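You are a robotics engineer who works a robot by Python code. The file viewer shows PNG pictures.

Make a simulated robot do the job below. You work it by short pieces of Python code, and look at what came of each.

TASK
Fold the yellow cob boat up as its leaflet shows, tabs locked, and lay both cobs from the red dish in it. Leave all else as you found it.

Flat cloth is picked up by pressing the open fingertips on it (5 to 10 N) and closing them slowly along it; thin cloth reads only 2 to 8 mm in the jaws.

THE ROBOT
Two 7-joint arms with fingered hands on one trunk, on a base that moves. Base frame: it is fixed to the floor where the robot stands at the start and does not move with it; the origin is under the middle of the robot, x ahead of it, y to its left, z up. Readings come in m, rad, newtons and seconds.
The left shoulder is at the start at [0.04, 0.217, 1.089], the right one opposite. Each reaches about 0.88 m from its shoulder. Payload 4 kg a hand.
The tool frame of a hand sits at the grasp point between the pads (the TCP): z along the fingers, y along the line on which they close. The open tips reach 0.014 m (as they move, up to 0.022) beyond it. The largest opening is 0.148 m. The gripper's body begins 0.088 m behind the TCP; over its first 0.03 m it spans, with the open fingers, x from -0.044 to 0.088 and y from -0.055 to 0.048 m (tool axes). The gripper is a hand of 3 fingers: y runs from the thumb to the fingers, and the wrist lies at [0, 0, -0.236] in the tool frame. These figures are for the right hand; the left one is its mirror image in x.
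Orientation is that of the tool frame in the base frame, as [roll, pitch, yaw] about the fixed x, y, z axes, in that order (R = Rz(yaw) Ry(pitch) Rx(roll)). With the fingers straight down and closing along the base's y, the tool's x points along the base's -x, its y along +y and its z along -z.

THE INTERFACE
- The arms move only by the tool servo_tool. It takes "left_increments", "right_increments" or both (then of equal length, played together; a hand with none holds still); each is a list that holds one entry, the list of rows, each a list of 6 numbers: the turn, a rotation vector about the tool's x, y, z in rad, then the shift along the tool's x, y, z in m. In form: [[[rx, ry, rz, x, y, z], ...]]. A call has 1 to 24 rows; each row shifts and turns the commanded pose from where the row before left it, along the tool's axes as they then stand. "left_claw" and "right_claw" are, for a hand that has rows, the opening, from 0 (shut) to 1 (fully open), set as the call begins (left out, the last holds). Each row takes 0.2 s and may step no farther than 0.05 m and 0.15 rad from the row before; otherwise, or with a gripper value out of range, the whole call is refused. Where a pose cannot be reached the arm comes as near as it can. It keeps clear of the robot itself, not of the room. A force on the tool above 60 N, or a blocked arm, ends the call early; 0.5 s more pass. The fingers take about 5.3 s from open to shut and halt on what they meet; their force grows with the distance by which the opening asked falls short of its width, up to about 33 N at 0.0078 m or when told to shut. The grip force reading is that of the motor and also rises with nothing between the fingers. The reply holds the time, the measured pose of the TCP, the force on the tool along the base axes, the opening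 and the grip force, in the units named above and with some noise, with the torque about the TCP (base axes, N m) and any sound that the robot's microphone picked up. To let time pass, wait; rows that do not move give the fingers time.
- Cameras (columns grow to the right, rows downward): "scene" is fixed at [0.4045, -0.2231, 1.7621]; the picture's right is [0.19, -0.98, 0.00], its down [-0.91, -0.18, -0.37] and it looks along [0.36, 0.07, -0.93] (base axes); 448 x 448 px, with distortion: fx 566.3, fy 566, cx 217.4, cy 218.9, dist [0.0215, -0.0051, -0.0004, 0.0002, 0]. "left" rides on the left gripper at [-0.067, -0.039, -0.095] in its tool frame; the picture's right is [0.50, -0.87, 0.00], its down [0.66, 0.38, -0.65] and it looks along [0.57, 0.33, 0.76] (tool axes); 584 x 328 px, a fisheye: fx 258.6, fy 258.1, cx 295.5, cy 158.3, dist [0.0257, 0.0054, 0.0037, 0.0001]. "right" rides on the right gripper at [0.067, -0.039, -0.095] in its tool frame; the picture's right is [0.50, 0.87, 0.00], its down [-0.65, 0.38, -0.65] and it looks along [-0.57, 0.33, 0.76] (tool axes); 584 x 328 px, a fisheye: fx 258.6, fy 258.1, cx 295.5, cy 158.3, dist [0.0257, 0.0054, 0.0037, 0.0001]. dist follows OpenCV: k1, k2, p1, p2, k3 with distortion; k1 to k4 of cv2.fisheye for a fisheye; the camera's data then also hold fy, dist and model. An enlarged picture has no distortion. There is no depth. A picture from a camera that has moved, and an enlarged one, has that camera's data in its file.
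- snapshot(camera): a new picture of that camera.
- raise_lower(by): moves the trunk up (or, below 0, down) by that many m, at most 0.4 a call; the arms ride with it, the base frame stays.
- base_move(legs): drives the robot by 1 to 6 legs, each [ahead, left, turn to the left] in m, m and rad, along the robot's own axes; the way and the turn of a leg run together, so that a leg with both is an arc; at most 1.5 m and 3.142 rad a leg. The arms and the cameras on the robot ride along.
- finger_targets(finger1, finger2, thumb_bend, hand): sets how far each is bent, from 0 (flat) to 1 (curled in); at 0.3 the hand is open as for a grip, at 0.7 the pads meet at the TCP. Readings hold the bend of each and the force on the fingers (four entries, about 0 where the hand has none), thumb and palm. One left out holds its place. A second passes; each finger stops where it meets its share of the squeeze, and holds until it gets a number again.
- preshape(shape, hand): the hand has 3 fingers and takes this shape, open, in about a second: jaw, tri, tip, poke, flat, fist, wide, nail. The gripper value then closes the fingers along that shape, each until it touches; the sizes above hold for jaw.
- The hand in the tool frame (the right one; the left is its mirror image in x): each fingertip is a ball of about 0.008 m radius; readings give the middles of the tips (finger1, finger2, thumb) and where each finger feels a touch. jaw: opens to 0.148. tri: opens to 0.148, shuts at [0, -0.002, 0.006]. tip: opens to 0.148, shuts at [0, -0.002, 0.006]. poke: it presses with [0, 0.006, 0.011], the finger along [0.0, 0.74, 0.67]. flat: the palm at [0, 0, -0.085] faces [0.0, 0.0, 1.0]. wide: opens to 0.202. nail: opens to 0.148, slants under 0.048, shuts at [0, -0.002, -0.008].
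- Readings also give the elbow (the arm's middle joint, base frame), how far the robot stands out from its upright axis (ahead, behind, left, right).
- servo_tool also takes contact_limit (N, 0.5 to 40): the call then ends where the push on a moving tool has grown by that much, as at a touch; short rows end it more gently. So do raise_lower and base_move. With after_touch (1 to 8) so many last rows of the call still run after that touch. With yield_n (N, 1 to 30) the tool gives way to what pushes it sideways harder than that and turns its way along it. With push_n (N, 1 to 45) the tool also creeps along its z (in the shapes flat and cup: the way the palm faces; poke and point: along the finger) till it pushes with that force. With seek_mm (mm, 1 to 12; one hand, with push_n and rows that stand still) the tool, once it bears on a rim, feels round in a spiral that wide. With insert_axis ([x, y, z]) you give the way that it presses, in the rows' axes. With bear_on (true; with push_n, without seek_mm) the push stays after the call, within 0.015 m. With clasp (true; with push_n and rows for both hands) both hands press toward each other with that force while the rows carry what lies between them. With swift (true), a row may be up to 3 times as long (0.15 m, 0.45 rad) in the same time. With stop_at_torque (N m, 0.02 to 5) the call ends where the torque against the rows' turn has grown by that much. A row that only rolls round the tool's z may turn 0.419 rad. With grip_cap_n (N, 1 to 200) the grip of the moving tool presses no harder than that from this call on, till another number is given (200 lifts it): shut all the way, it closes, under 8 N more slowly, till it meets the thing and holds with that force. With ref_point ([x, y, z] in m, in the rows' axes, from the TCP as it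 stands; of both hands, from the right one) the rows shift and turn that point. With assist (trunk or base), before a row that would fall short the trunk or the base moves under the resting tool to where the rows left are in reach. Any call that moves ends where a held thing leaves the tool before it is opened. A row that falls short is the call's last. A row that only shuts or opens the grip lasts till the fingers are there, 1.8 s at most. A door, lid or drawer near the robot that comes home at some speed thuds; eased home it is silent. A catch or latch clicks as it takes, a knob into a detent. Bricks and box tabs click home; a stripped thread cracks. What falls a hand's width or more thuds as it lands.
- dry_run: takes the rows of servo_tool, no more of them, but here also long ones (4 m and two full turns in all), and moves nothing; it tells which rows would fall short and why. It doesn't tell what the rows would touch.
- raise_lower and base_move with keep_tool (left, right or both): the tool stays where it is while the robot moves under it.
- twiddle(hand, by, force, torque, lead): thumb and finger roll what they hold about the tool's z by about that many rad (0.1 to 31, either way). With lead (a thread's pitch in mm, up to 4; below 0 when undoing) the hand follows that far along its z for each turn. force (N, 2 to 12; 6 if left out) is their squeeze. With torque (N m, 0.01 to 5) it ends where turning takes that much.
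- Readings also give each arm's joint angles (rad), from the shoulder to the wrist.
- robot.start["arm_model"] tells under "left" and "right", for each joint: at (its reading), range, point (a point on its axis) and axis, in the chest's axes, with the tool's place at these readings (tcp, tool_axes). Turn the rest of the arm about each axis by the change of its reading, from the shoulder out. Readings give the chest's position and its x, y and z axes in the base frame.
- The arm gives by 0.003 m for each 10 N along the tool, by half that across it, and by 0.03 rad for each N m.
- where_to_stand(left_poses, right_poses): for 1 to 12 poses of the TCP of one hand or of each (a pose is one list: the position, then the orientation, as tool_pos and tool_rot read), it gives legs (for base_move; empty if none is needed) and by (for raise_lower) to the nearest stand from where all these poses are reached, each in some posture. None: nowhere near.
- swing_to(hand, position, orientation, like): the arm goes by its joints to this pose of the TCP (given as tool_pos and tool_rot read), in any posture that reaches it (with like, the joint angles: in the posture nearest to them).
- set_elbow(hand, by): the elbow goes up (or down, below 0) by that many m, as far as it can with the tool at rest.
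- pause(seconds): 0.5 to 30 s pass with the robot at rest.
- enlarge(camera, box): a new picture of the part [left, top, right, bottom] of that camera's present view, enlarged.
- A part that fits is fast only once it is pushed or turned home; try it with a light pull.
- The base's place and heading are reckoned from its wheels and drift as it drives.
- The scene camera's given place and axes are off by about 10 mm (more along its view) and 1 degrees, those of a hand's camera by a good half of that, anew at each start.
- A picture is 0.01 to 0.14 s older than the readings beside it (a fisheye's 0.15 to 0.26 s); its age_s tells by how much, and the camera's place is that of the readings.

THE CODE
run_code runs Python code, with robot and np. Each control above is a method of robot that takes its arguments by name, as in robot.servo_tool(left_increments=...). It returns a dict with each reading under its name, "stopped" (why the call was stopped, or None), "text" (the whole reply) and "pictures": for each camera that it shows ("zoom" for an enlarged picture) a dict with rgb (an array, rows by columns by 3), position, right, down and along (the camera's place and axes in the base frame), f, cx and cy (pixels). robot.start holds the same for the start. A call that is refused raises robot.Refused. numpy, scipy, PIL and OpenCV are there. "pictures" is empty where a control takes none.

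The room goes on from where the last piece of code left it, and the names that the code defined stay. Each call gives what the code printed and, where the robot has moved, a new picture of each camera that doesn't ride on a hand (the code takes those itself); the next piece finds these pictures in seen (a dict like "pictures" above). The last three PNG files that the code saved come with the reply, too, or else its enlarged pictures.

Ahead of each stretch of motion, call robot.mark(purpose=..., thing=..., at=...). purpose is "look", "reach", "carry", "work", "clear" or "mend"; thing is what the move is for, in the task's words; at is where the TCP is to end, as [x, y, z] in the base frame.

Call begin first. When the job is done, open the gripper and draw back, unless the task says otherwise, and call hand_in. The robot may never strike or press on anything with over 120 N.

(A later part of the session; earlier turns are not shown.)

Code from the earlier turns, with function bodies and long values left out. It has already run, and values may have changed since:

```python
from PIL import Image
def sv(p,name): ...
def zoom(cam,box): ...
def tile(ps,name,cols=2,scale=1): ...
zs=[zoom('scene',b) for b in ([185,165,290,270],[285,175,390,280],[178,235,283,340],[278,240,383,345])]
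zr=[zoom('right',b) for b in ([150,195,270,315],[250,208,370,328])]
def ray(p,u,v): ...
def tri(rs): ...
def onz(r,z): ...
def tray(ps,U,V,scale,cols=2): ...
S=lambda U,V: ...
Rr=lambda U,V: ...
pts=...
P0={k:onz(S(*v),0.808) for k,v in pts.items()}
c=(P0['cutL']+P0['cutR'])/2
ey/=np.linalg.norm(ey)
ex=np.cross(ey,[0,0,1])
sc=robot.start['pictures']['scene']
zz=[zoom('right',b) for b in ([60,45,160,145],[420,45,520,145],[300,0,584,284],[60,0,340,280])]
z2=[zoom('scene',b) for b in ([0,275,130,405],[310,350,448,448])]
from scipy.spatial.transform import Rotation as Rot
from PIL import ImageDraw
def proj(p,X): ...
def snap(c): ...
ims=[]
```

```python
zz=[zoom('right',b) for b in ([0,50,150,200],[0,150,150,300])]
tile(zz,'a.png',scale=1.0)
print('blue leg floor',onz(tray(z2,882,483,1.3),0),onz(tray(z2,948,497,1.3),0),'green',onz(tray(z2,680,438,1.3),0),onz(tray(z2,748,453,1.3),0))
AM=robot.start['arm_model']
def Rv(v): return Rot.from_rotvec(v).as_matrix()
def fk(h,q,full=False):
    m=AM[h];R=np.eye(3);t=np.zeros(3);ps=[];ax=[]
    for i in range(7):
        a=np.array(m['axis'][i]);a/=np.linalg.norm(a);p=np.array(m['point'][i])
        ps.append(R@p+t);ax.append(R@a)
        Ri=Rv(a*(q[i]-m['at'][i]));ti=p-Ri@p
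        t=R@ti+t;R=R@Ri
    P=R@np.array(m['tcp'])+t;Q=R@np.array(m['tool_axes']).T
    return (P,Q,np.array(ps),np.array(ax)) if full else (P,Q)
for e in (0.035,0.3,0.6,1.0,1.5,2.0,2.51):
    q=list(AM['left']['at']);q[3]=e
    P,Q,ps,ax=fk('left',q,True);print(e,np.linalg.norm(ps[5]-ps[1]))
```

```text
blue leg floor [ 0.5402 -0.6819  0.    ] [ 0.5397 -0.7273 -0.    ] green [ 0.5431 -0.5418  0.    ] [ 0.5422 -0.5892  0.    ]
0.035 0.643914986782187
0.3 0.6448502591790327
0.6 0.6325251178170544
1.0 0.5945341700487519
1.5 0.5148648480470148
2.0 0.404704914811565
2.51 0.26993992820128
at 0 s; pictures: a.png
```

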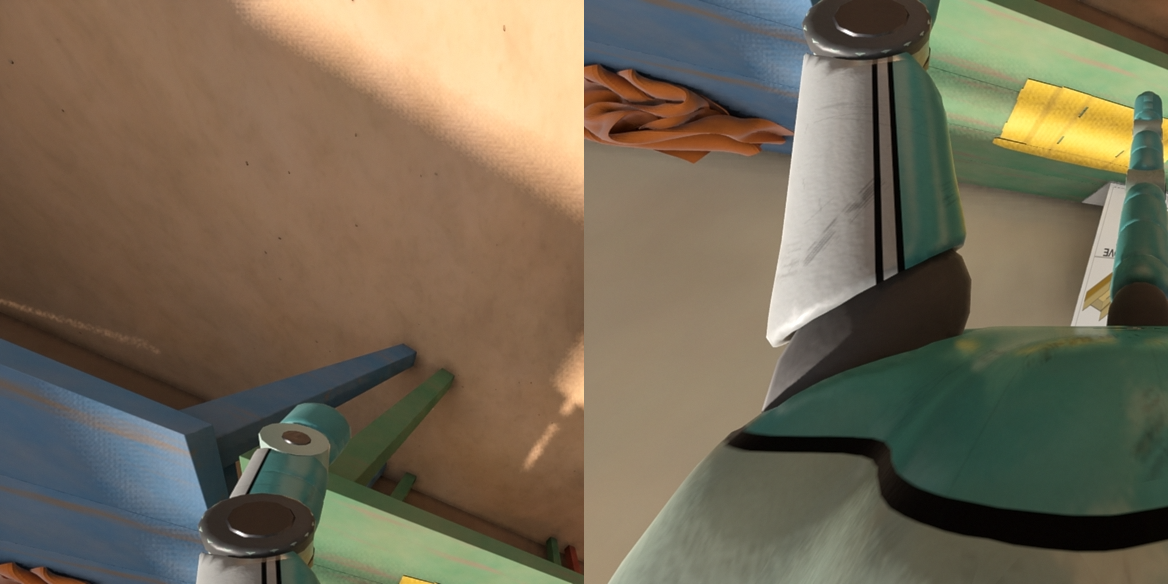

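```python
def onx(r,x):
    o,d=r; return o+d*(x-o[0])/d[0]
print('blue top corner',onx(tray(zz,184,433,1),0.50),onx(tray(zz,214,424,1),0.50),'green corner',onx(tray(zz,241,457,1),0.50))
print('cloth',onz(tray(zz,790,135,1),0.88),onz(tray(zz,590,65,1),0.88))
from scipy.optimize import least_squares
def ik(h,P,Q,chest,q0,w0=0.01,qref=None):
    rg=np.array(AM[h]['range']);qref=np.array(q0 if qref is None else qref)
    def f(q):
        p,r=fk(h,q)
        return np.r_[(p+chest-P)*10,Rot.from_matrix(r@Q.T).as_rotvec()*2,(q-qref)*w0]
    s=least_squares(f,np.clip(q0,rg[:,0]+1e-3,rg[:,1]-1e-3),bounds=(rg[:,0],rg[:,1]))
    return s.x,np.linalg.norm(s.fun[:6])
def iks(h,P,Q,chest,n=30,seed=0):
    rs=np.random.RandomState(seed);rg=np.array(AM[h]['range']);out=[]
    for i in range(n):
        q,e=ik(h,P,Q,chest,rs.uniform(rg[:,0],rg[:,1]),w0=0.001)
        if e<2e-3:
            el=fk(h,q,True)[2][3]+chest
            out.append((float(np.min(np.minimum(q-rg[:,0],rg[:,1]-q))),q,el))
    return sorted(out,key=lambda x:-x[0])
def ori(thumb_az,lean_az=0,lean=0):
    # thumb_az: world azimuth (deg) where the thumb lies; the wrist leans by lean deg toward lean_az
    a=np.radians(thumb_az);y=-np.array([np.cos(a),np.sin(a),0]);z=np.array([0,0,-1.]);R=np.stack([np.cross(y,z),y,z],1)
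    b=np.radians(lean_az);return Rv(np.array([-np.sin(b),np.cos(b),0])*np.radians(lean))@R
ch=np.array([0.285,-0.285,1.087])
for ta in (0,-90,-120,120,180):
    print('thumb',ta)
    for m,q,el in iks('right',np.array([0.86,-0.285,0.815]),ori(ta),ch,n=20)[:4]: print(round(m,2),q.round(2),el.round(2))
```

```text
blue top corner [ 0.5    -0.6729  0.8083] [ 0.5    -0.6706  0.7826] green corner [ 0.5    -0.6287  0.8117]
cloth [ 0.7608 -0.6688  0.88  ] [ 0.6743 -0.7816  0.88  ]
thumb 0
0.49 [ 1.56  0.09 -1.69  1.1  -2.07  1.75  0.47] [ 0.69 -0.5   1.08]
0.48 [ 1.6   0.08 -1.79  1.1   2.21 -1.67 -1.63] [ 0.69 -0.5   1.1 ]
0.45 [ 1.31  0.05 -1.17  1.1   1.95 -2.23 -1.4 ] [ 0.68 -0.49  1.  ]
0.44 [ 1.73  0.03 -2.06  1.1  -1.6   1.45  0.54] [ 0.68 -0.49  1.13]
thumb -90
0.49 [ 1.47  0.09 -1.52  1.1  -2.29  1.9   1.96] [ 0.69 -0.5   1.06]
0.49 [ 1.41  0.08 -1.38  1.1   2.02 -2.02  0.1 ] [ 0.68 -0.5   1.04]
0.48 [ 1.37  0.07 -1.3   1.1   2.   -2.1   0.12] [ 0.68 -0.5   1.02]
0.44 [ 1.28  0.04 -1.12  1.1   1.93 -2.28  0.19] [ 0.68 -0.49  1.  ]
thumb -120
0.49 [ 1.43  0.09 -1.43  1.1   2.04 -1.98  0.6 ] [ 0.68 -0.5   1.04]
0.42 [ 1.24  0.02 -1.01  1.1   1.9  -2.38  0.75] [ 0.67 -0.48  0.98]
0.3 [ 1.17 -0.03 -0.84  1.1   1.86 -2.56  0.81] [ 0.66 -0.47  0.97]
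0.2 [ 1.85 -0.06 -2.36  1.1  -1.21  1.24  2.59] [ 0.68 -0.46  1.17]
thumb 120
0.48 [ 1.62  0.08 -1.82  1.1  -1.91  1.65 -1.59] [ 0.69 -0.5   1.1 ]
0.34 [ 1.8  -0.01 -2.23  1.1  -1.39  1.33 -1.57] [ 0.68 -0.47  1.16]
0.22 [ 1.31  0.06 -1.19  1.1   1.95 -2.21  2.78] [ 0.68 -0.49  1.01]
0.19 [ 1.86 -0.06 -2.38  1.1  -1.18  1.23 -1.6 ] [ 0.67 -0.46  1.17]
thumb 180
0.49 [ 1.48  0.09 -1.54  1.1   2.09 -1.89  1.61] [ 0.69 -0.5   1.06]
0.49 [ 1.44  0.09 -1.45  1.1   2.05 -1.96  1.64] [ 0.68 -0.5   1.05]
0.44 [ 1.27  0.04 -1.1   1.1   1.93 -2.3   1.77] [ 0.68 -0.49  1.  ]
0.37 [ 1.64  0.07 -1.86  1.1  -1.86  1.61 -2.63] [ 0.69 -0.5   1.11]
at 0 s; pictures: none, as the robot has not moved
```

```python
zl=zoom('left',[170,0,270,80]); 
last=dict(robot.start)
def upd(r,show=True,keys=('tool_pos','ft_force','grip_width')):
    global last
    last={**last,**r}
    if show:
        extra=[l for l in r['text'].split('\n') if not any(l.startswith(k) for k in ('left_','right_','trunk travel','robot x','stands out','chest'))]
        print('stopped:',r['stopped'],'|',' ; '.join(extra))
        for h in ('left','right'): print(' ',h,*[f"{k}={last[h+'_'+k]}" for k in keys])
    return r
def pose(h): return np.array(last[h+'_tool_pos']),Rot.from_euler('xyz',last[h+'_tool_rot']).as_matrix()
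def rpy(Q): return [float(x) for x in Rot.from_matrix(Q).as_euler('xyz')]
robot.mark(purpose='reach',thing='yellow cob boat',at=[0.712,-0.144,1.0])
upd(robot.base_move(legs=[[0.26,-0.17,0]]))
print(last['robot x, y, heading'],last['chest position'],last['chest axes'])
```

```text
stopped: None | clock: 2.6
  left tool_pos=[0.7138, -0.1454, 1.0028] ft_force=[-0.2, -0.4, -0.1] grip_width=0.1478
  right tool_pos=[0.6014, -0.5833, 0.9283] ft_force=[-0.8, 0.0, -0.8] grip_width=0.1478
[0.2621, -0.1658, -0.006] [0.2661, -0.1708, 1.0875] [[1.0, -0.0043, -0.0047], [0.0043, 1.0, 0.0022], [0.0047, -0.0022, 1.0]]
at 3 s; pictures: scene, 032_zoom.png
```

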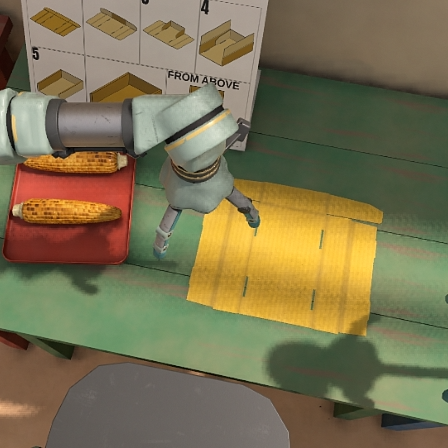

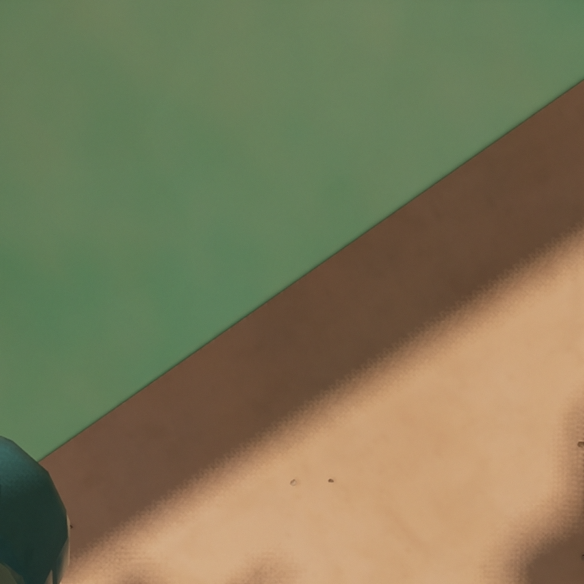

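```python
def tips(h):
    P,Q=pose(h);return P+np.array(last[h+'_fingertips'])@Q.T
def mark_pts(p,X,s=1,col='red',lines=None):
    im=Image.fromarray(p['rgb']);im=im.resize((int(im.width*s),int(im.height*s)),Image.LANCZOS);d=ImageDraw.Draw(im)
    if X is not None and len(X):
        for u,v in (proj(p,X)+.5)*s-.5: d.line([u-5,v,u+5,v],fill=col);d.line([u,v-5,u,v+5],fill=col)
    for L in (lines or []):
        d.line([tuple(x) for x in (proj(p,L)+.5)*s-.5],fill='blue')
    return np.array(im)
z1=zoom('scene',[140,150,280,290]);tipsL0=tips('left')
tile([mark_pts(z1,tipsL0,2)],'a.png',cols=1)
pl,pr=snap('left'),snap('right')
tile([mark_pts(p,np.array(list(P0.values())),2) for p in (pl,pr)],'b.png',cols=1)
```

```text
at 3 s; pictures: a.png, b.png
```

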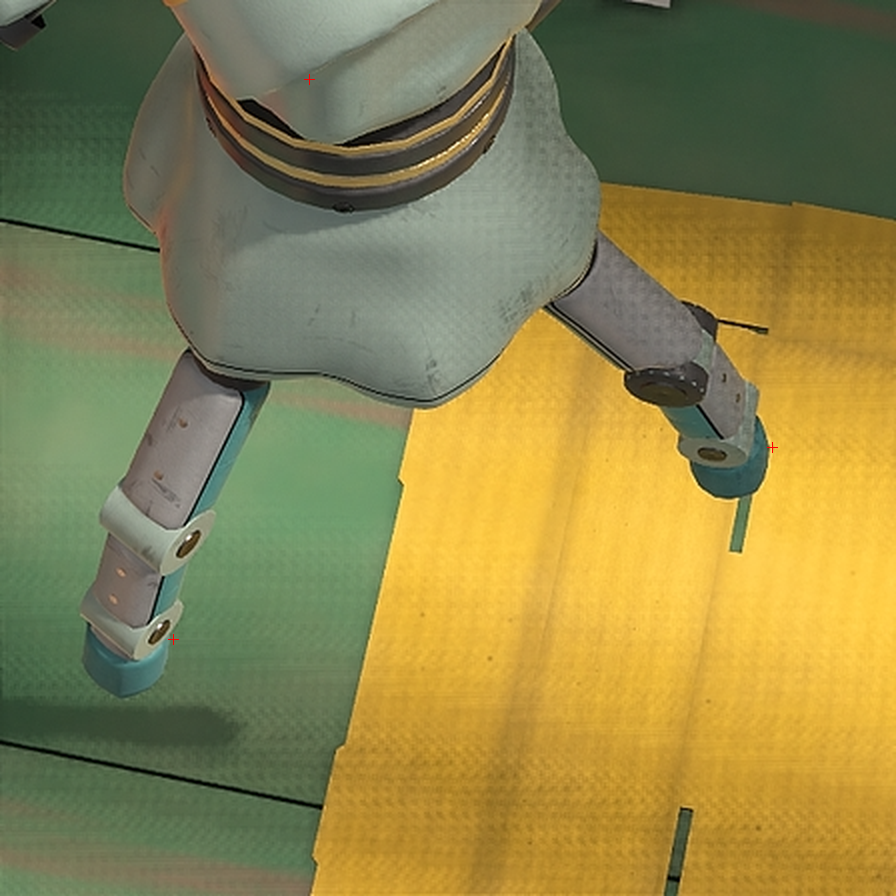

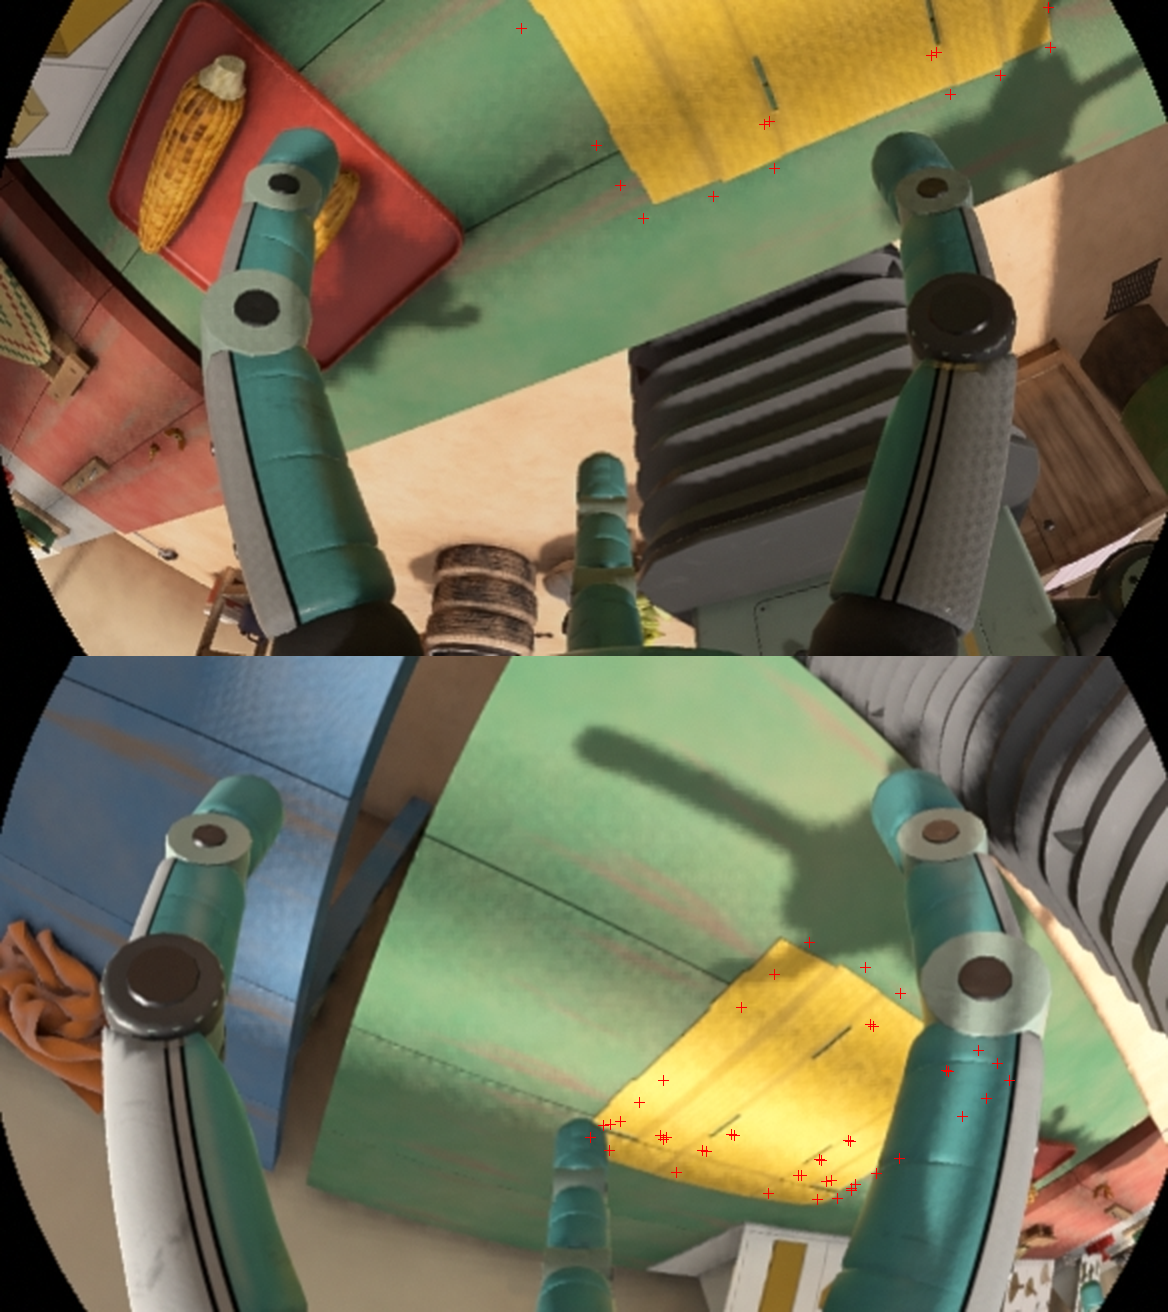

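```python
zL=[zoom('left',b) for b in ([280,0,410,120],[430,0,560,130],[100,45,190,135],[260,205,340,285])]
zR=[zoom('right',b) for b in ([285,125,465,285],[70,45,160,135],[420,45,510,135],[250,205,330,285])]
poseL1,poseR1=pose('left'),pose('right');tipsL1,tipsR1=tips('left'),tips('right')
tile([mark_pts(p,tipsL1,1) for p in zL],'a.png');tile([mark_pts(p,tipsR1,1) for p in zR],'b.png')
```

```text
at 3 s; pictures: a.png, b.png
```

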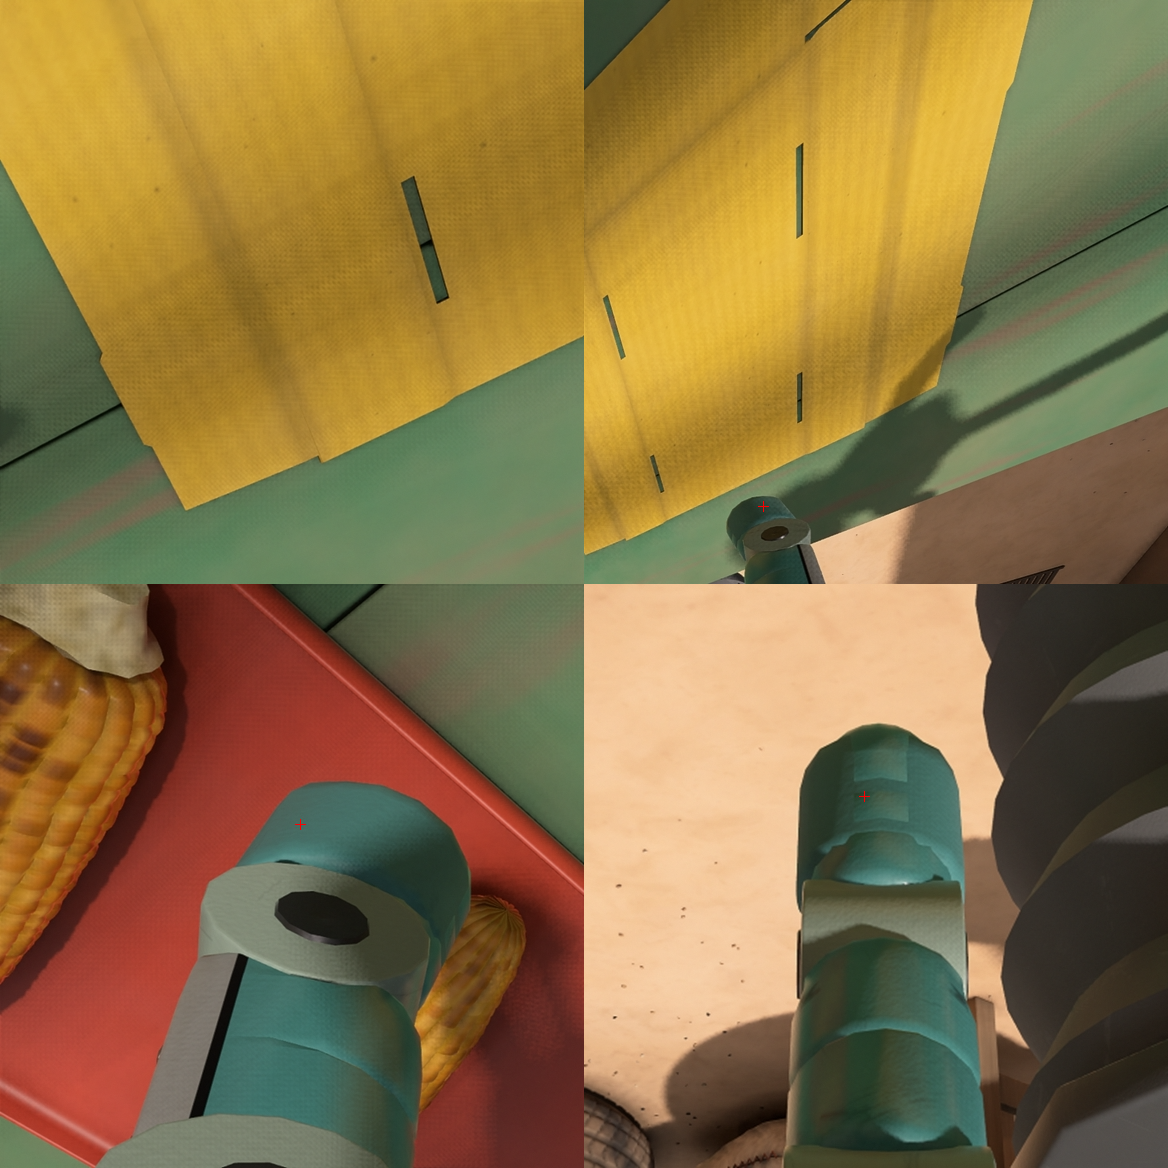

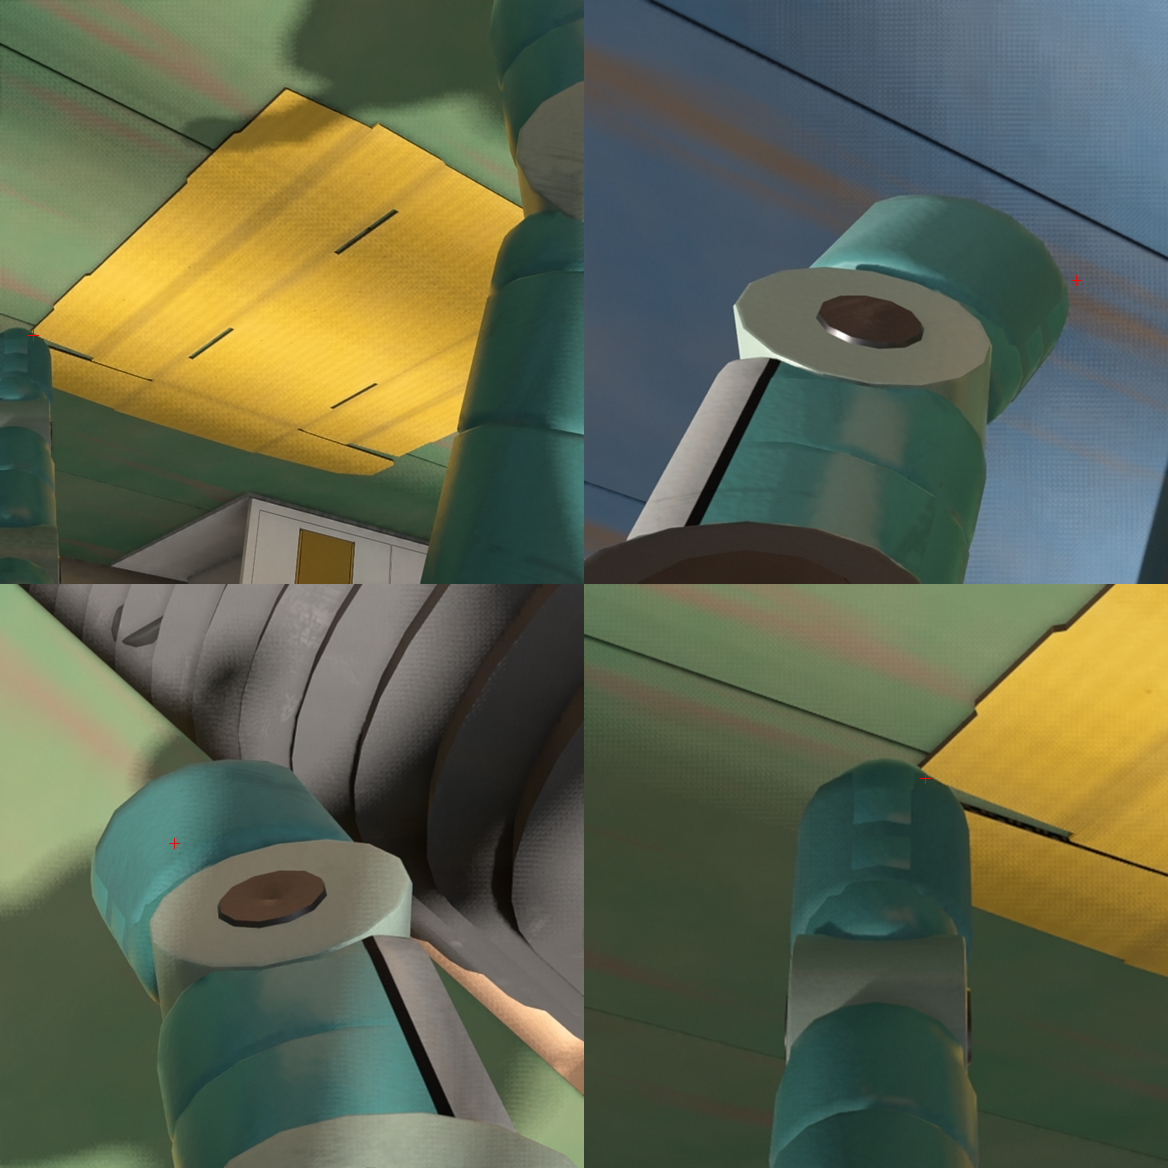

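```python
BP={'NL':(-205.2,153.6),'NR':(-205.2,-153.6),'NLroll':(-211.3,107.2),'NRroll':(-211.3,-107.2),'FL':(-6.4,153.5),'FR':(-6.4,-153.5),'cutL':(0,61.4),'cutR':(0,-61.4),
'LFf':(-31.6,58.7),'LFn':(-67.8,58.7),'LNf':(-143.8,58.7),'LNn':(-180,58.7),'RFf':(-31.6,-58.7),'RFn':(-67.8,-58.7),'RNf':(-143.8,-58.7),'RNn':(-180,-58.7),'endL':(42.1,61.1),'endR':(42.1,-61.1),
'FLroll':(-0.2,107.1),'FRroll':(-0.2,-107.1),'eRc':(25,-161.7),'eLc':(25,161.7),'eRd':(35.6,-136.8),'eLd':(35.6,136.8)}
OBS=[]
def tpx(ps,U,V,scale,cols=2):
    w=int(ps[0]['rgb'].shape[1]*scale);h=int(ps[0]['rgb'].shape[0]*scale)
    return ps[int(V//h)*cols+int(U//w)],np.array([(U%w+.5)/scale-.5,(V%h+.5)/scale-.5])
def add(cam,ps,scale,d,sig=1.0,pre=False,cols=2):
    for k,uv in (d.items() if isinstance(d,dict) else d):
        p,px=tpx(ps,*uv,scale,cols);OBS.append((cam,p,px,k,sig,pre))
add('scene',zs,1.5,{'NR':(1233,1285),'NRroll':(1054,1272),'NL':(54,1086),'NLroll':(219,1143),'RNn':(887,1120),'RNf':(905,989),'RFn':(898,473),'RFf':(914,352),'LFn':(448,457),'LFf':(469,338),'FR':(1259,333),'FL':(160,197),'cutR':(939,252),'cutL':(480,236),'LNf':(444,936),'LNn':(420,1065),'endL':(505,106),'endR':(956,119)})
add('right',zr,1.3,{'NR':(302,121),'NRroll':(463,157),'NL':(1318,326),'NLroll':(1221,287),'RNn':(571,248),'RNf':(534,294),'RFn':(463,380),'RFf':(436,415),'LFn':(735,447),'LFf':(700,476),'FR':(177,385),'cutR':(404,441),'cutL':(675,502)},sig=1.5,pre=True)
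add('right',zR,1,{'NR':(286,89),'NRroll':(378,125),'RNn':(395,210),'RNf':(337,254),'RFn':(231,328),'RFf':(191,359),'LFn':(376,384),'LFf':(332,408),'cutR':(153,380),'cutL':(298,429),'FR':(33,332)},sig=1.5)
add('left',zL,1,{'NL':(186,510),'NLroll':(322,462),'LNf':(407,179),'LNn':(443,301),'RNn':(800,422),'RNf':(799,373),'RFn':(800,237),'RFf':(799,145),'LFf':(606,296),'LFn':(623,358),'NR':(937,386),'cutR':(806,39)},sig=1.5)
add('scene',[z1],2,[(tipsL0[2],(729,464)),(tipsL0[1],(126,662))],sig=2.5,cols=1)
add('left',zL,1,[(tipsL1[1],(879,796)),(tipsL1[0],(360,870)),(tipsL1[2],(756,522))],sig=15)
add('right',zR,1,[(tipsR1[1],(882,835)),(tipsR1[2],(960,288)),(tipsR1[0],(205,858))],sig=15)
# knuckle discs, the same on all four near fingers
add('left',zL,1,[(('k',0,poseL1,150,+1),(322,915)),(('k',0,poseL1,270,-1),(775,533))],sig=2)
add('right',zR,1,[(('k',0,poseR1,270,+1),(870,319)),(('k',0,poseR1,30,-1),(272,896))],sig=2)
add('left',[pl],2,[(('k',1,poseL1,150,+1),(257,307)),(('k',1,poseL1,270,-1),(965,308))],sig=.6,cols=1)
add('right',[pr],2,[(('k',1,poseR1,270,+1),(162,974-656)),(('k',1,poseR1,30,-1),(985,977-656))],sig=.6,cols=1)
CI={'scene':0,'left':6,'right':12}
def corr(p,cam,x=None):
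    x=XC if x is None else x;e=x[CI[cam]:CI[cam]+6]
    R=np.stack([p['right'],p['down'],p['along']],1);q=dict(p)
    q['position']=p['position']+R@e[:3];R=R@Rv(e[3:]);q['right'],q['down'],q['along']=R.T;return q
def Rz(a): return Rv([0,0,a])
def resid(x,det=False):
    out=[]
    for cam,p,px,k,sig,pre in OBS:
        if isinstance(k,str): X=x[18:21]+Rz(x[21])@np.r_[np.array(BP[k])*x[22]/1000,0]
        elif isinstance(k,tuple):
            _,i,(P,Q),az,sg=k;r_,t_,z_=x[26+3*i:29+3*i];X=P+Q@(Rz(np.radians(az))@np.array([r_,sg*t_,z_]))
        else: X=k
        if pre: X=Rz(x[25])@X+np.r_[x[23:25],0]
        e=(proj(corr(p,cam,x),X)[0]-px)/sig;out+=list(e)
        if det and np.abs(e).max()>2: print(cam,k if isinstance(k,str) else 'pt',e)
    pr_=np.r_[x[0:3]/[.007,.007,.015],x[3:6]/.012,x[6:9]/.005,x[9:12]/.008,x[12:15]/.005,x[15:18]/.008,x[23:26]/[.003,.003,.005],(x[26:32]-[.082,.009,-.012,.078,.01,-.04])/[.01,.002,.006,.01,.002,.01]]
    return np.r_[out,pr_,[] if ZT is None else [(x[20]-ZT)/0.0004]]
ZT=None
XC=np.zeros(32);XC[18:23]=[0.83,-0.294,0.808,-0.012,1];XC[26:]=[.082,.009,-.012,.078,.01,-.04]
def fit():
    global XC
    s=least_squares(resid,XC,loss='soft_l1',f_scale=2);XC=s.x;resid(XC,True)
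    sd=np.sqrt(np.diag(np.linalg.inv(s.jac.T@s.jac)))
    print(XC[:18].reshape(3,6),'\nblank',XC[18:23],'+-',sd[18:23],'\nodo',XC[23:26],XC[26:])
fit()
```

```text
[[ 0.0016 -0.004   0.0034 -0.0005  0.0108  0.0033]
 [-0.0018 -0.0009 -0.0062  0.0099 -0.0042 -0.0026]
 [ 0.005  -0.0039  0.0097  0.0019 -0.0017 -0.002 ]] 
blank [ 0.8327 -0.2958  0.7997 -0.0162  1.0083] +- [0.0006 0.0006 0.0011 0.0019 0.0019] 
odo [-0.0039  0.0015  0.0034] [ 0.0761  0.0098 -0.0176  0.0657  0.0085 -0.0463]
at 3 s; pictures: none, as the robot has not moved
```

```python
from scipy.spatial.transform import Slerp
from scipy.interpolate import PchipInterpolator
BO=np.array([0.8327,-0.2950,0.806]);BY=-0.015
def W(X,Y,Z): return BO+Rz(BY)@np.array([X,Y,Z])/1000
def Bx(P): return (np.array(P)-BO)@Rz(BY)*1000
def O(*a): return Rz(BY)@ori(*a)
def path(start,wps,n=None,v=0.03,w=0.10,ease=True):
    ps=np.array([start[0]]+[a for a,b in wps]);qs=[start[1]]
    for a,b in wps: qs.append(qs[-1] if b is None else b)
    Rs=Rot.from_matrix(qs)
    seg=np.maximum(np.maximum(np.linalg.norm(np.diff(ps,axis=0),axis=1)/v,(Rs[:-1].inv()*Rs[1:]).magnitude()/w),1e-4)
    s=np.r_[0,np.cumsum(seg)]
    n=n or int(np.ceil(s[-1]))+(1 if ease else 0)
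    sp=np.ones(n)
    if ease and n>2: sp[0]=sp[-1]=0.5
    t=np.minimum(np.cumsum(sp)/sp.sum()*s[-1],s[-1])
    return list(zip(PchipInterpolator(s,ps)(t),Slerp(s,Rs)(t).as_matrix()))
def rows(start,pl):
    P,Q=start;o=[]
    for p,q in pl:
        o.append([float(x) for x in np.r_[Rot.from_matrix(Q.T@q).as_rotvec(),Q.T@(p-P)]]);P,Q=p,q
    return o
CMD={}
def go(left=None,right=None,n=None,v=0.03,w=0.10,ease=True,dry=False,start=None,show=True,**kw):
    d={h:x for h,x in (('left',left),('right',right)) if x is not None}
    st={h:(start or {}).get(h,pose(h)) for h in d}
    n=n or max(len(path(st[h],d[h],None,v,w,ease)) for h in d)
    pls={h:path(st[h],d[h],n,v,w,ease) for h in d}
    a={h+'_increments':[rows(st[h],pls[h])] for h in d}
    if dry:
        print(n,robot.dry_run(**a)['text']);return
    for h in d: CMD[h]=pls[h][-1]
    return upd(robot.servo_tool(**a,**kw),show)
QLh=O(-30,150,25)
go(left=[(W(-150,25,35),QLh)],dry=True)
go(right=[(W(-60,-130,110),O(-45)),(W(35,-10,50),O(0,0,10))],dry=True)
```

```text
13 every row is in reach
left fingertips at the last pose, as now bent (base frame): [[0.687, -0.187, 0.82], [0.614, -0.309, 0.82], [0.746, -0.305, 0.872]]
17 right hand would fall short: row 11, 12, 13, 14, 15, 16, 17 (row 11: joint 1, 2 at its end (1 is at the shoulder); short by 0.012 m and 0.052 rad; another posture of the arm reaches the last pose; with assist the robot looks for a place from which the rows are in reach)
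right fingertips at the last pose, as now bent (base frame): [[0.823, -0.374, 0.86], [0.825, -0.232, 0.86], [0.946, -0.304, 0.839]]
at 3 s; pictures: scene
```

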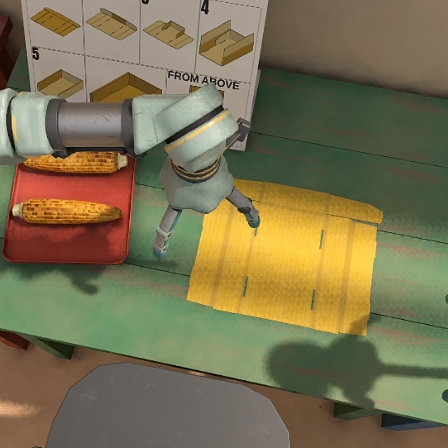

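```python
ch=np.array(last['chest position'])
q0=np.array(last['right_joint angles'])
Pt,Qt=W(20,-40,100),O(0,0,5)
for qref in ([1.9,.5,-1.8,1.3,-1.7,1.6,.6],[1.7,.5,-1.7,1.3,-1.9,1.7,.6],[2.0,.5,-2.1,1.3,-1.5,1.4,.6]):
    q1,e=ik('right',Pt,Qt,ch,np.array(qref));print(q1,e)
    for t in np.linspace(0,1,7):
        P,Q,ps,ax=fk('right',q0+(q1-q0)*t,True)
        print(round(t,2),(P+ch).round(3),'z',Q[:,2].round(2),'elbow',(ps[3]+ch).round(3),'wrist',(ps[5]+ch).round(3))
```

```text
[ 1.8452  0.3669 -1.9757  1.1441 -1.7021  1.7837  0.1478] 8.229601092777522e-05
0.0 [ 0.602 -0.581  0.934] z [ 0.01 -0.   -1.  ] elbow [ 0.366 -0.705  1.256] wrist [ 0.601 -0.581  1.17 ]
0.17 [ 0.603 -0.62   0.891] z [ 0.06  0.24 -0.97] elbow [ 0.321 -0.744  1.163] wrist [ 0.588 -0.675  1.119]
0.33 [ 0.632 -0.59   0.828] z [ 0.06  0.47 -0.88] elbow [ 0.344 -0.749  1.063] wrist [ 0.618 -0.699  1.037]
0.5 [ 0.684 -0.509  0.789] z [-0.04  0.6  -0.8 ] elbow [ 0.424 -0.72   1.001] wrist [ 0.693 -0.65   0.977]
0.67 [ 0.739 -0.417  0.788] z [-0.18  0.56 -0.81] elbow [ 0.527 -0.662  1.003] wrist [ 0.781 -0.55   0.978]
0.83 [ 0.792 -0.354  0.823] z [-0.23  0.35 -0.91] elbow [ 0.61  -0.583  1.068] wrist [ 0.846 -0.436  1.037]
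1.0 [ 0.852 -0.335  0.906] z [-0.09  0.   -1.  ] elbow [ 0.643 -0.491  1.174] wrist [ 0.873 -0.336  1.141]
[ 1.7822  0.3873 -1.8361  1.1441 -1.8574  1.8869  0.1279] 8.079917702196195e-05
0.0 [ 0.602 -0.581  0.934] z [ 0.01 -0.   -1.  ] elbow [ 0.366 -0.705  1.256] wrist [ 0.601 -0.581  1.17 ]
0.17 [ 0.605 -0.624  0.894] z [ 0.07  0.21 -0.98] elbow [ 0.322 -0.744  1.164] wrist [ 0.589 -0.674  1.124]
0.33 [ 0.633 -0.601  0.833] z [ 0.07  0.42 -0.9 ] elbow [ 0.342 -0.749  1.066] wrist [ 0.617 -0.701  1.046]
0.5 [ 0.685 -0.527  0.792] z [-0.02  0.55 -0.83] elbow [ 0.419 -0.722  1.002] wrist [ 0.691 -0.658  0.988]
0.67 [ 0.743 -0.436  0.79 ] z [-0.15  0.53 -0.83] elbow [ 0.52  -0.666  0.998] wrist [ 0.779 -0.562  0.986]
0.83 [ 0.797 -0.367  0.826] z [-0.21  0.33 -0.92] elbow [ 0.606 -0.588  1.056] wrist [ 0.846 -0.445  1.043]
1.0 [ 0.852 -0.335  0.906] z [-0.09  0.   -1.  ] elbow [ 0.645 -0.497  1.156] wrist [ 0.873 -0.336  1.141]
[ 1.9317  0.3215 -2.1802  1.1441 -1.4743  1.6429  0.1503] 9.049716677404601e-05
0.0 [ 0.602 -0.581  0.934] z [ 0.01 -0.   -1.  ] elbow [ 0.366 -0.705  1.256] wrist [ 0.601 -0.581  1.17 ]
0.17 [ 0.6   -0.612  0.885] z [ 0.06  0.27 -0.96] elbow [ 0.32  -0.745  1.159] wrist [ 0.587 -0.677  1.111]
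0.33 [ 0.629 -0.57   0.821] z [ 0.04  0.53 -0.85] elbow [ 0.347 -0.748  1.058] wrist [ 0.619 -0.695  1.021]
0.5 [ 0.68  -0.479  0.784] z [-0.07  0.66 -0.75] elbow [ 0.433 -0.716  0.999] wrist [ 0.698 -0.635  0.96 ]
0.67 [ 0.731 -0.386  0.784] z [-0.23  0.61 -0.76] elbow [ 0.538 -0.654  1.009] wrist [ 0.784 -0.53   0.964]
0.83 [ 0.784 -0.334  0.818] z [-0.26  0.37 -0.89] elbow [ 0.618 -0.572  1.085] wrist [ 0.846 -0.421  1.028]
1.0 [ 0.852 -0.335  0.906] z [-0.09  0.   -1.  ] elbow [ 0.639 -0.477  1.199] wrist [ 0.873 -0.336  1.141]
at 3 s; pictures: none, as the robot has not moved
```

```python
robot.mark(purpose='reach',thing='yellow cob boat',at=[float(x) for x in W(-150,25,35)])
upd(robot.preshape(shape='nail',hand='right'),False)
go(left=[(W(-140,80,110),O(-55,150,15)),(W(-150,25,35),QLh)],right=[(np.array([0.64,-0.56,0.97]),O(-60))],n=18,left_claw=0.08,right_claw=0.27)
print(last['left_fingertips'],last['right_fingertips'],last['right_bend'],last['right_joint angles'])
pl,pr=snap('left'),snap('right')
tile([pl,pr],'a.png',cols=1,scale=1.6)
```

```text
stopped: None | clock: 8.3 ; left joints allow a turn about the tool's z of: [4.538, -2.269] ; right joints allow a turn about the tool's z of: [1.745, -4.189]
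  left tool_pos=[0.681, -0.267, 0.843] ft_force=[-0.7, -0.4, 0.1] grip_width=0.0137
  right tool_pos=[0.64, -0.5592, 0.9695] ft_force=[-0.1, -0.2, -0.4] grip_width=0.04
[[-0.0121, 0.0073, 0.0058], [0.0119, 0.0074, 0.0063], [0.0002, -0.0134, 0.0055]] [[0.0239, 0.0147, -0.0083], [-0.0233, 0.0138, -0.0084], [-0.0003, -0.0283, -0.0085]] [0.63, 0.63, 0.52] [-0.319, 2.19, 0.269, 2.032, -1.491, 1.454, 1.201]
at 8 s; pictures: scene, a.png
```

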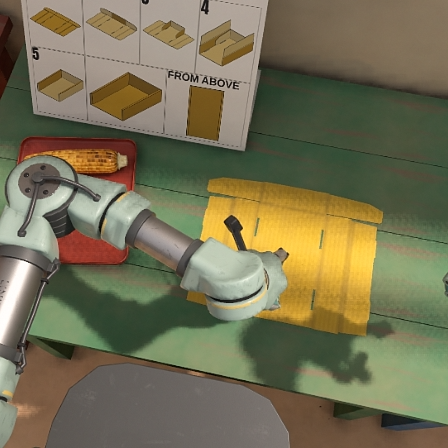

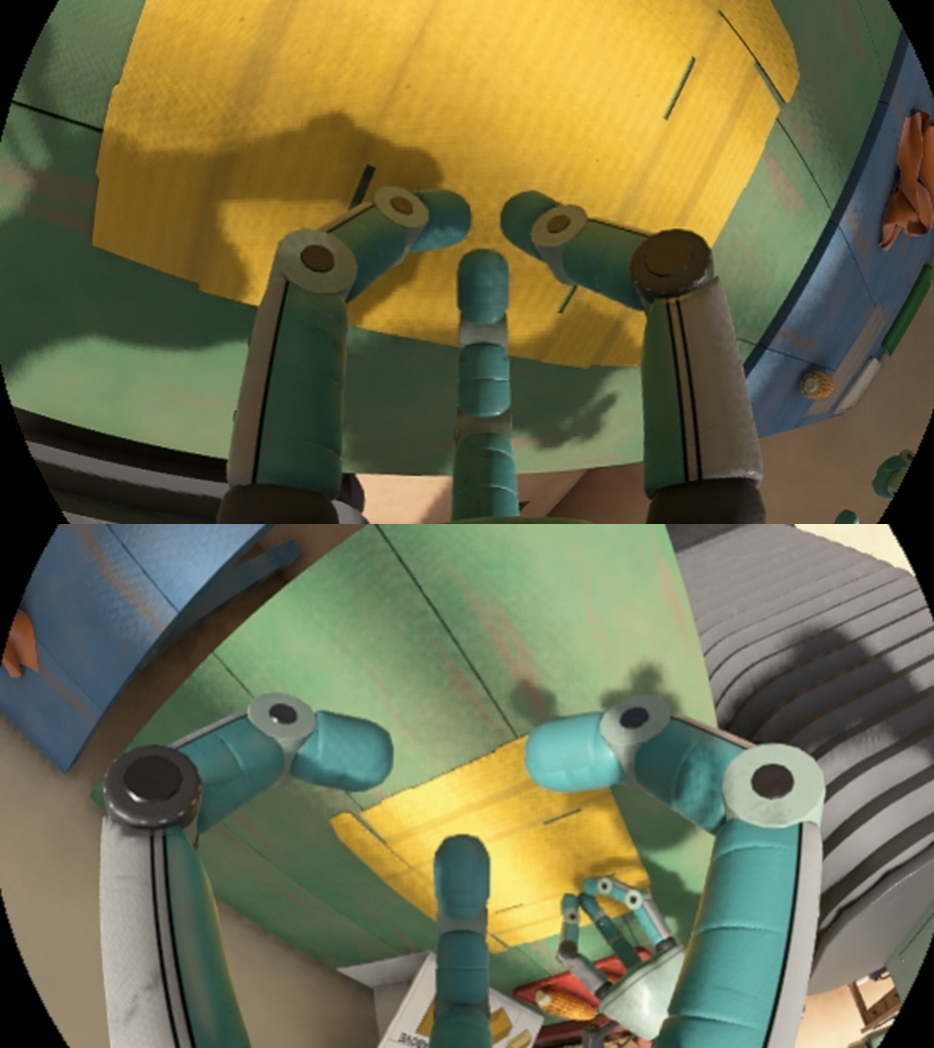

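```python
zL2=[zoom('left',b) for b in ([40,60,200,220],[210,80,370,240],[330,0,500,170],[320,140,440,260])]
zR2=[zoom('right',b) for b in ([140,80,260,200],[310,80,430,200],[195,120,415,290],[330,195,450,315])]
poseL2,poseR2=pose('left'),pose('right');tipsL2,tipsR2=tips('left'),tips('right')
def bw(k): return XC[18:21]+Rz(XC[21])@np.r_[np.array(BP[k])*XC[22]/1000,0]
allb=np.array([bw(k) for k in BP])
tile([mark_pts(corr(p,'left'),np.r_[tipsL2,allb],1) for p in zL2],'a.png');tile([mark_pts(corr(p,'right'),np.r_[tipsR2,tipsL2,allb],1) for p in zR2],'b.png')
```

```text
at 8 s; pictures: a.png, b.png
```

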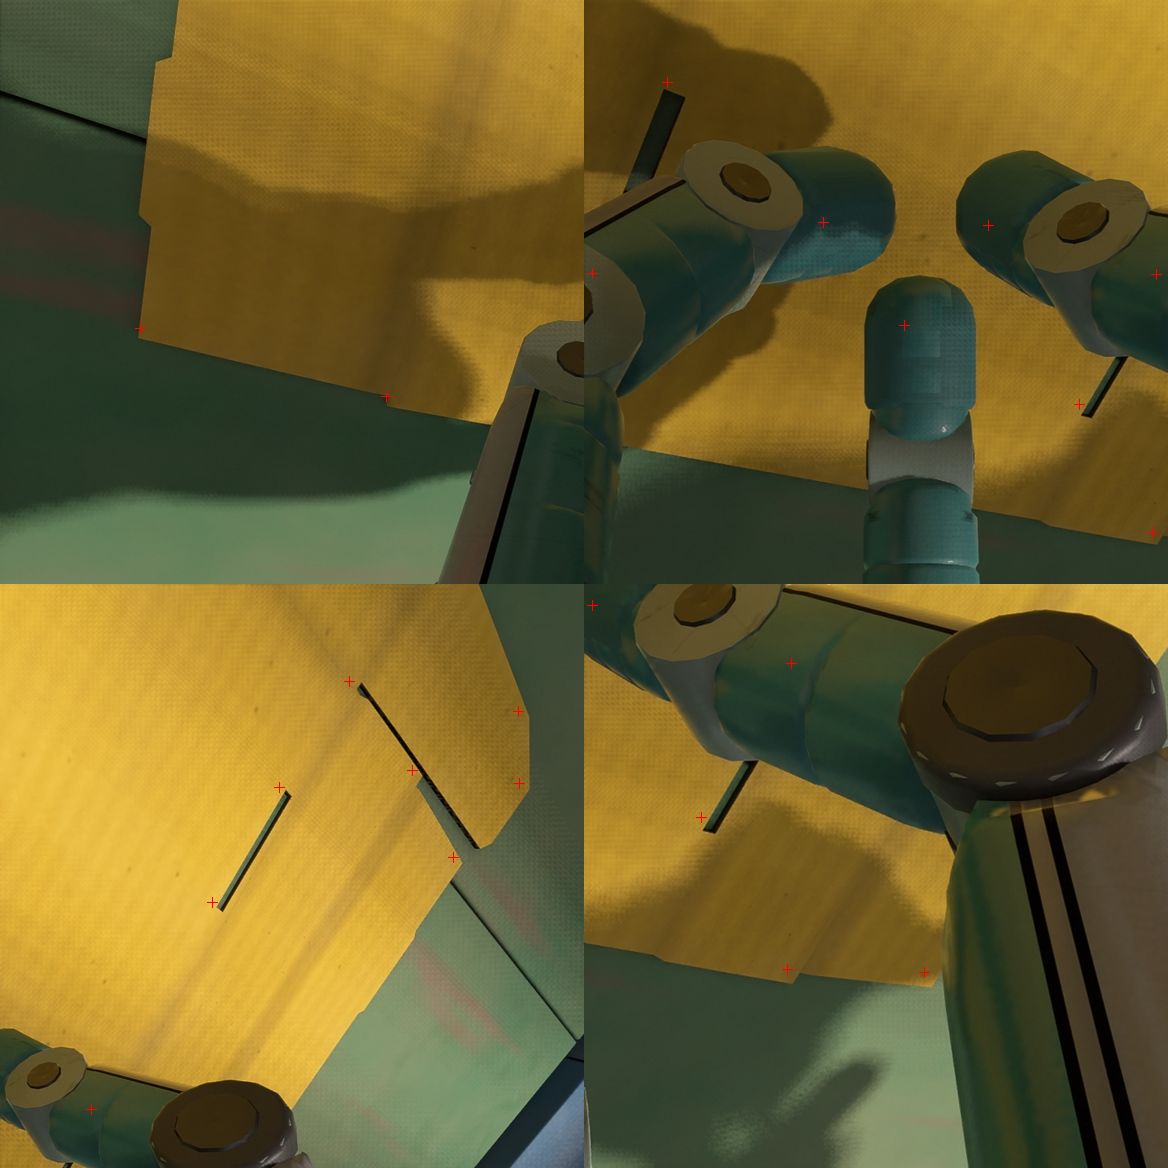

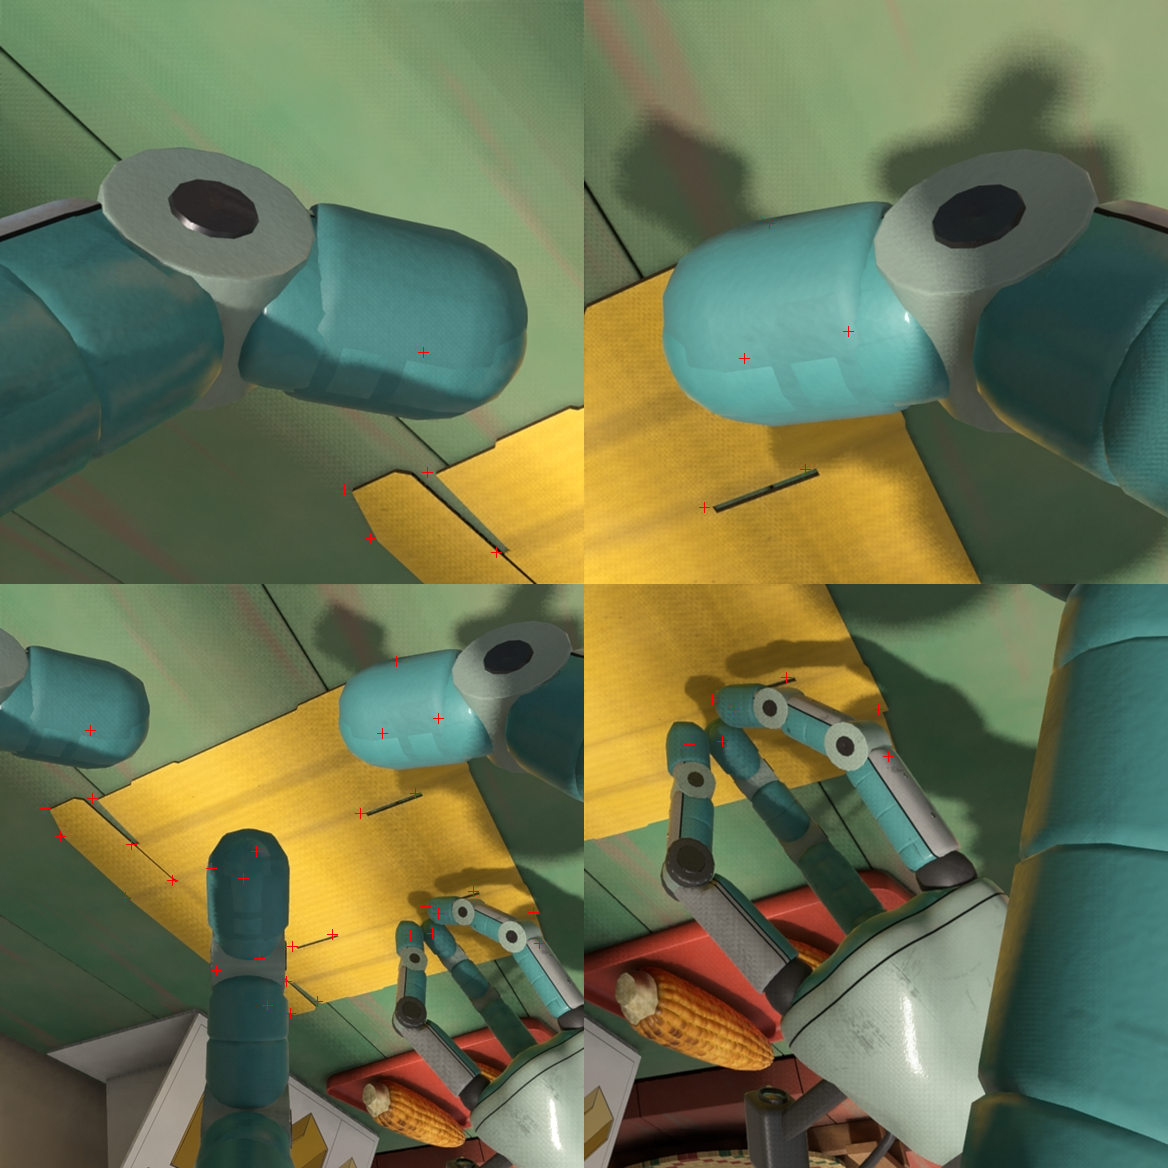

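```python
OBS=[o for o in OBS if o[4]!=15]
add('left',zL2,1,{'NL':(138,338),'NLroll':(387,406),'LNf':(675,93),'RNn':(1087,417),'RFf':(288,793),'RFn':(220,910),'cutR':(360,688),'FR':(462,861),'NR':(932,987),'NRroll':(793,983),'eRc':(529,793),'eRd':(529,718)},sig=2)
add('left',zL2,1,[(tipsL2[0],(833,209)),(tipsL2[2],(1019,214)),(tipsL2[1],(920,330))],sig=4)
add('right',zR2,1,{'eRc':(352,493),'FR':(437,475),'RNf':(714,510),'RNn':(818,472),'FRroll':(139,844),'cutR':(178,881),'LFn':(338,936),'LFf':(298,947)},sig=2)
add('right',zR2,1,[(tipsR2[2],(425,318)),(tipsR2[0],(767,323)),(tipsR2[1],(248,869)),(tipsL2[2],(687,742)),(tipsL2[1],(735,705))],sig=4)
fit()
def finger_pt(cam,ps,uv,ps_pose,az,t,scale=1,cols=2):
    p,px=tpx(ps,*uv,scale,cols);o,d=ray(corr(p,cam),*px);P,Q=ps_pose;R=Q@Rz(np.radians(az))
    o=(o-P)@R;d=d@R;return o+d*(t-o[1])/d[1]
print('distal joint nail',finger_pt('right',zR2,(213,208),poseR2,270,.0095),finger_pt('right',zR2,(979,216),poseR2,30,-.0095))
print('distal joint jaw',finger_pt('left',zL2,(745,181),poseL2,150,.0095),finger_pt('left',zL2,(1083,219),poseL2,270,-.0095),'mid',finger_pt('left',zL2,(1020,685),poseL2,270,-.0095))
```

```text
right NR [4.1049 0.7549]
right NRroll [3.9161 0.5734]
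right RNn [3.238  0.5532]
right RFn [2.2902 0.3002]
left LNf [2.1076 1.9751]
left RFf [2.2207 0.2932]
left cutR [2.2319 0.0198]
left FR [-2.0761  0.5087]
left NR [-0.1138 -2.3925]
left eRc [-2.5713 -2.2179]
left eRd [-2.8724 -0.7032]
left pt [-2.5209  1.0483]
left pt [-8.1652  0.3672]
left pt [-4.0895 -3.6025]
right eRc [-2.5001 -1.8725]
right FR [-3.0071 -1.2138]
right RNf [-2.7295 -0.5613]
right RNn [-3.5943 -0.2188]
right FRroll [-2.6986  0.118 ]
right cutR [-2.1635 -0.2752]
right LFn [-2.117  -0.7336]
right LFf [-2.5266 -0.1489]
right pt [2.0453 4.0637]
right pt [-6.2942  3.9422]
[[-0.0013 -0.0031  0.0039  0.0011  0.0154  0.0077]
 [-0.0021  0.0007 -0.0077  0.0101 -0.0011  0.0029]
 [ 0.0047 -0.0023  0.0073 -0.0008 -0.0008 -0.0008]] 
blank [ 0.8307 -0.2972  0.8053 -0.0218  1.0027] +- [0.0004 0.0003 0.0006 0.0016 0.0016] 
odo [-0.0063 -0.0005  0.0058] [ 0.0742  0.0129 -0.024   0.0645  0.0112 -0.051 ]
distal joint nail [ 0.0488  0.0095 -0.0157] [ 0.0497 -0.0095 -0.0182]
distal joint jaw [ 0.0286  0.0095 -0.0094] [ 0.0287 -0.0095 -0.0177] mid [ 0.049  -0.0095 -0.0427]
at 8 s; pictures: none, as the robot has not moved
```

```python
BO=np.array([0.8315,-0.2962,0.804]);BY=-0.018
print(tips('left'))
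P,Q=pose('left')
robot.mark(purpose='reach',thing='yellow cob boat',at=[float(P[0]),float(P[1]),0.82])
go(left=[(P+[0,0,-0.031],Q)],n=10,ease=False,contact_limit=4)
print(tips('left'),last['left_finger forces'])
```

```text
[[ 0.6836 -0.2545  0.8347]
 [ 0.6713 -0.2751  0.8342]
 [ 0.6933 -0.2747  0.8436]]
stopped: stopped in row 10 (left hand): the force on the tool changed by as much as was asked; the commanded pose now lies on the row's line, as far along as the tool got | clock: 10.8 ; left joints allow a turn about the tool's z of: [4.014, -2.269] ; stopped in row 10 (left hand): the force on the tool changed by as much as was asked; the commanded pose now lies on the row's line, as far along as the tool got
  left tool_pos=[0.6809, -0.2672, 0.8195] ft_force=[1.0, 1.0, 3.8] grip_width=0.0132
  right tool_pos=[0.6402, -0.5593, 0.9694] ft_force=[0.4, -0.8, 0.1] grip_width=0.04
[[ 0.6845 -0.2559  0.812 ]
 [ 0.6711 -0.275   0.8122]
 [ 0.6932 -0.2749  0.8201]] [2.1, 1.2, 0.1, 0.0, 0.1, 0.1]
at 11 s; pictures: scene
```

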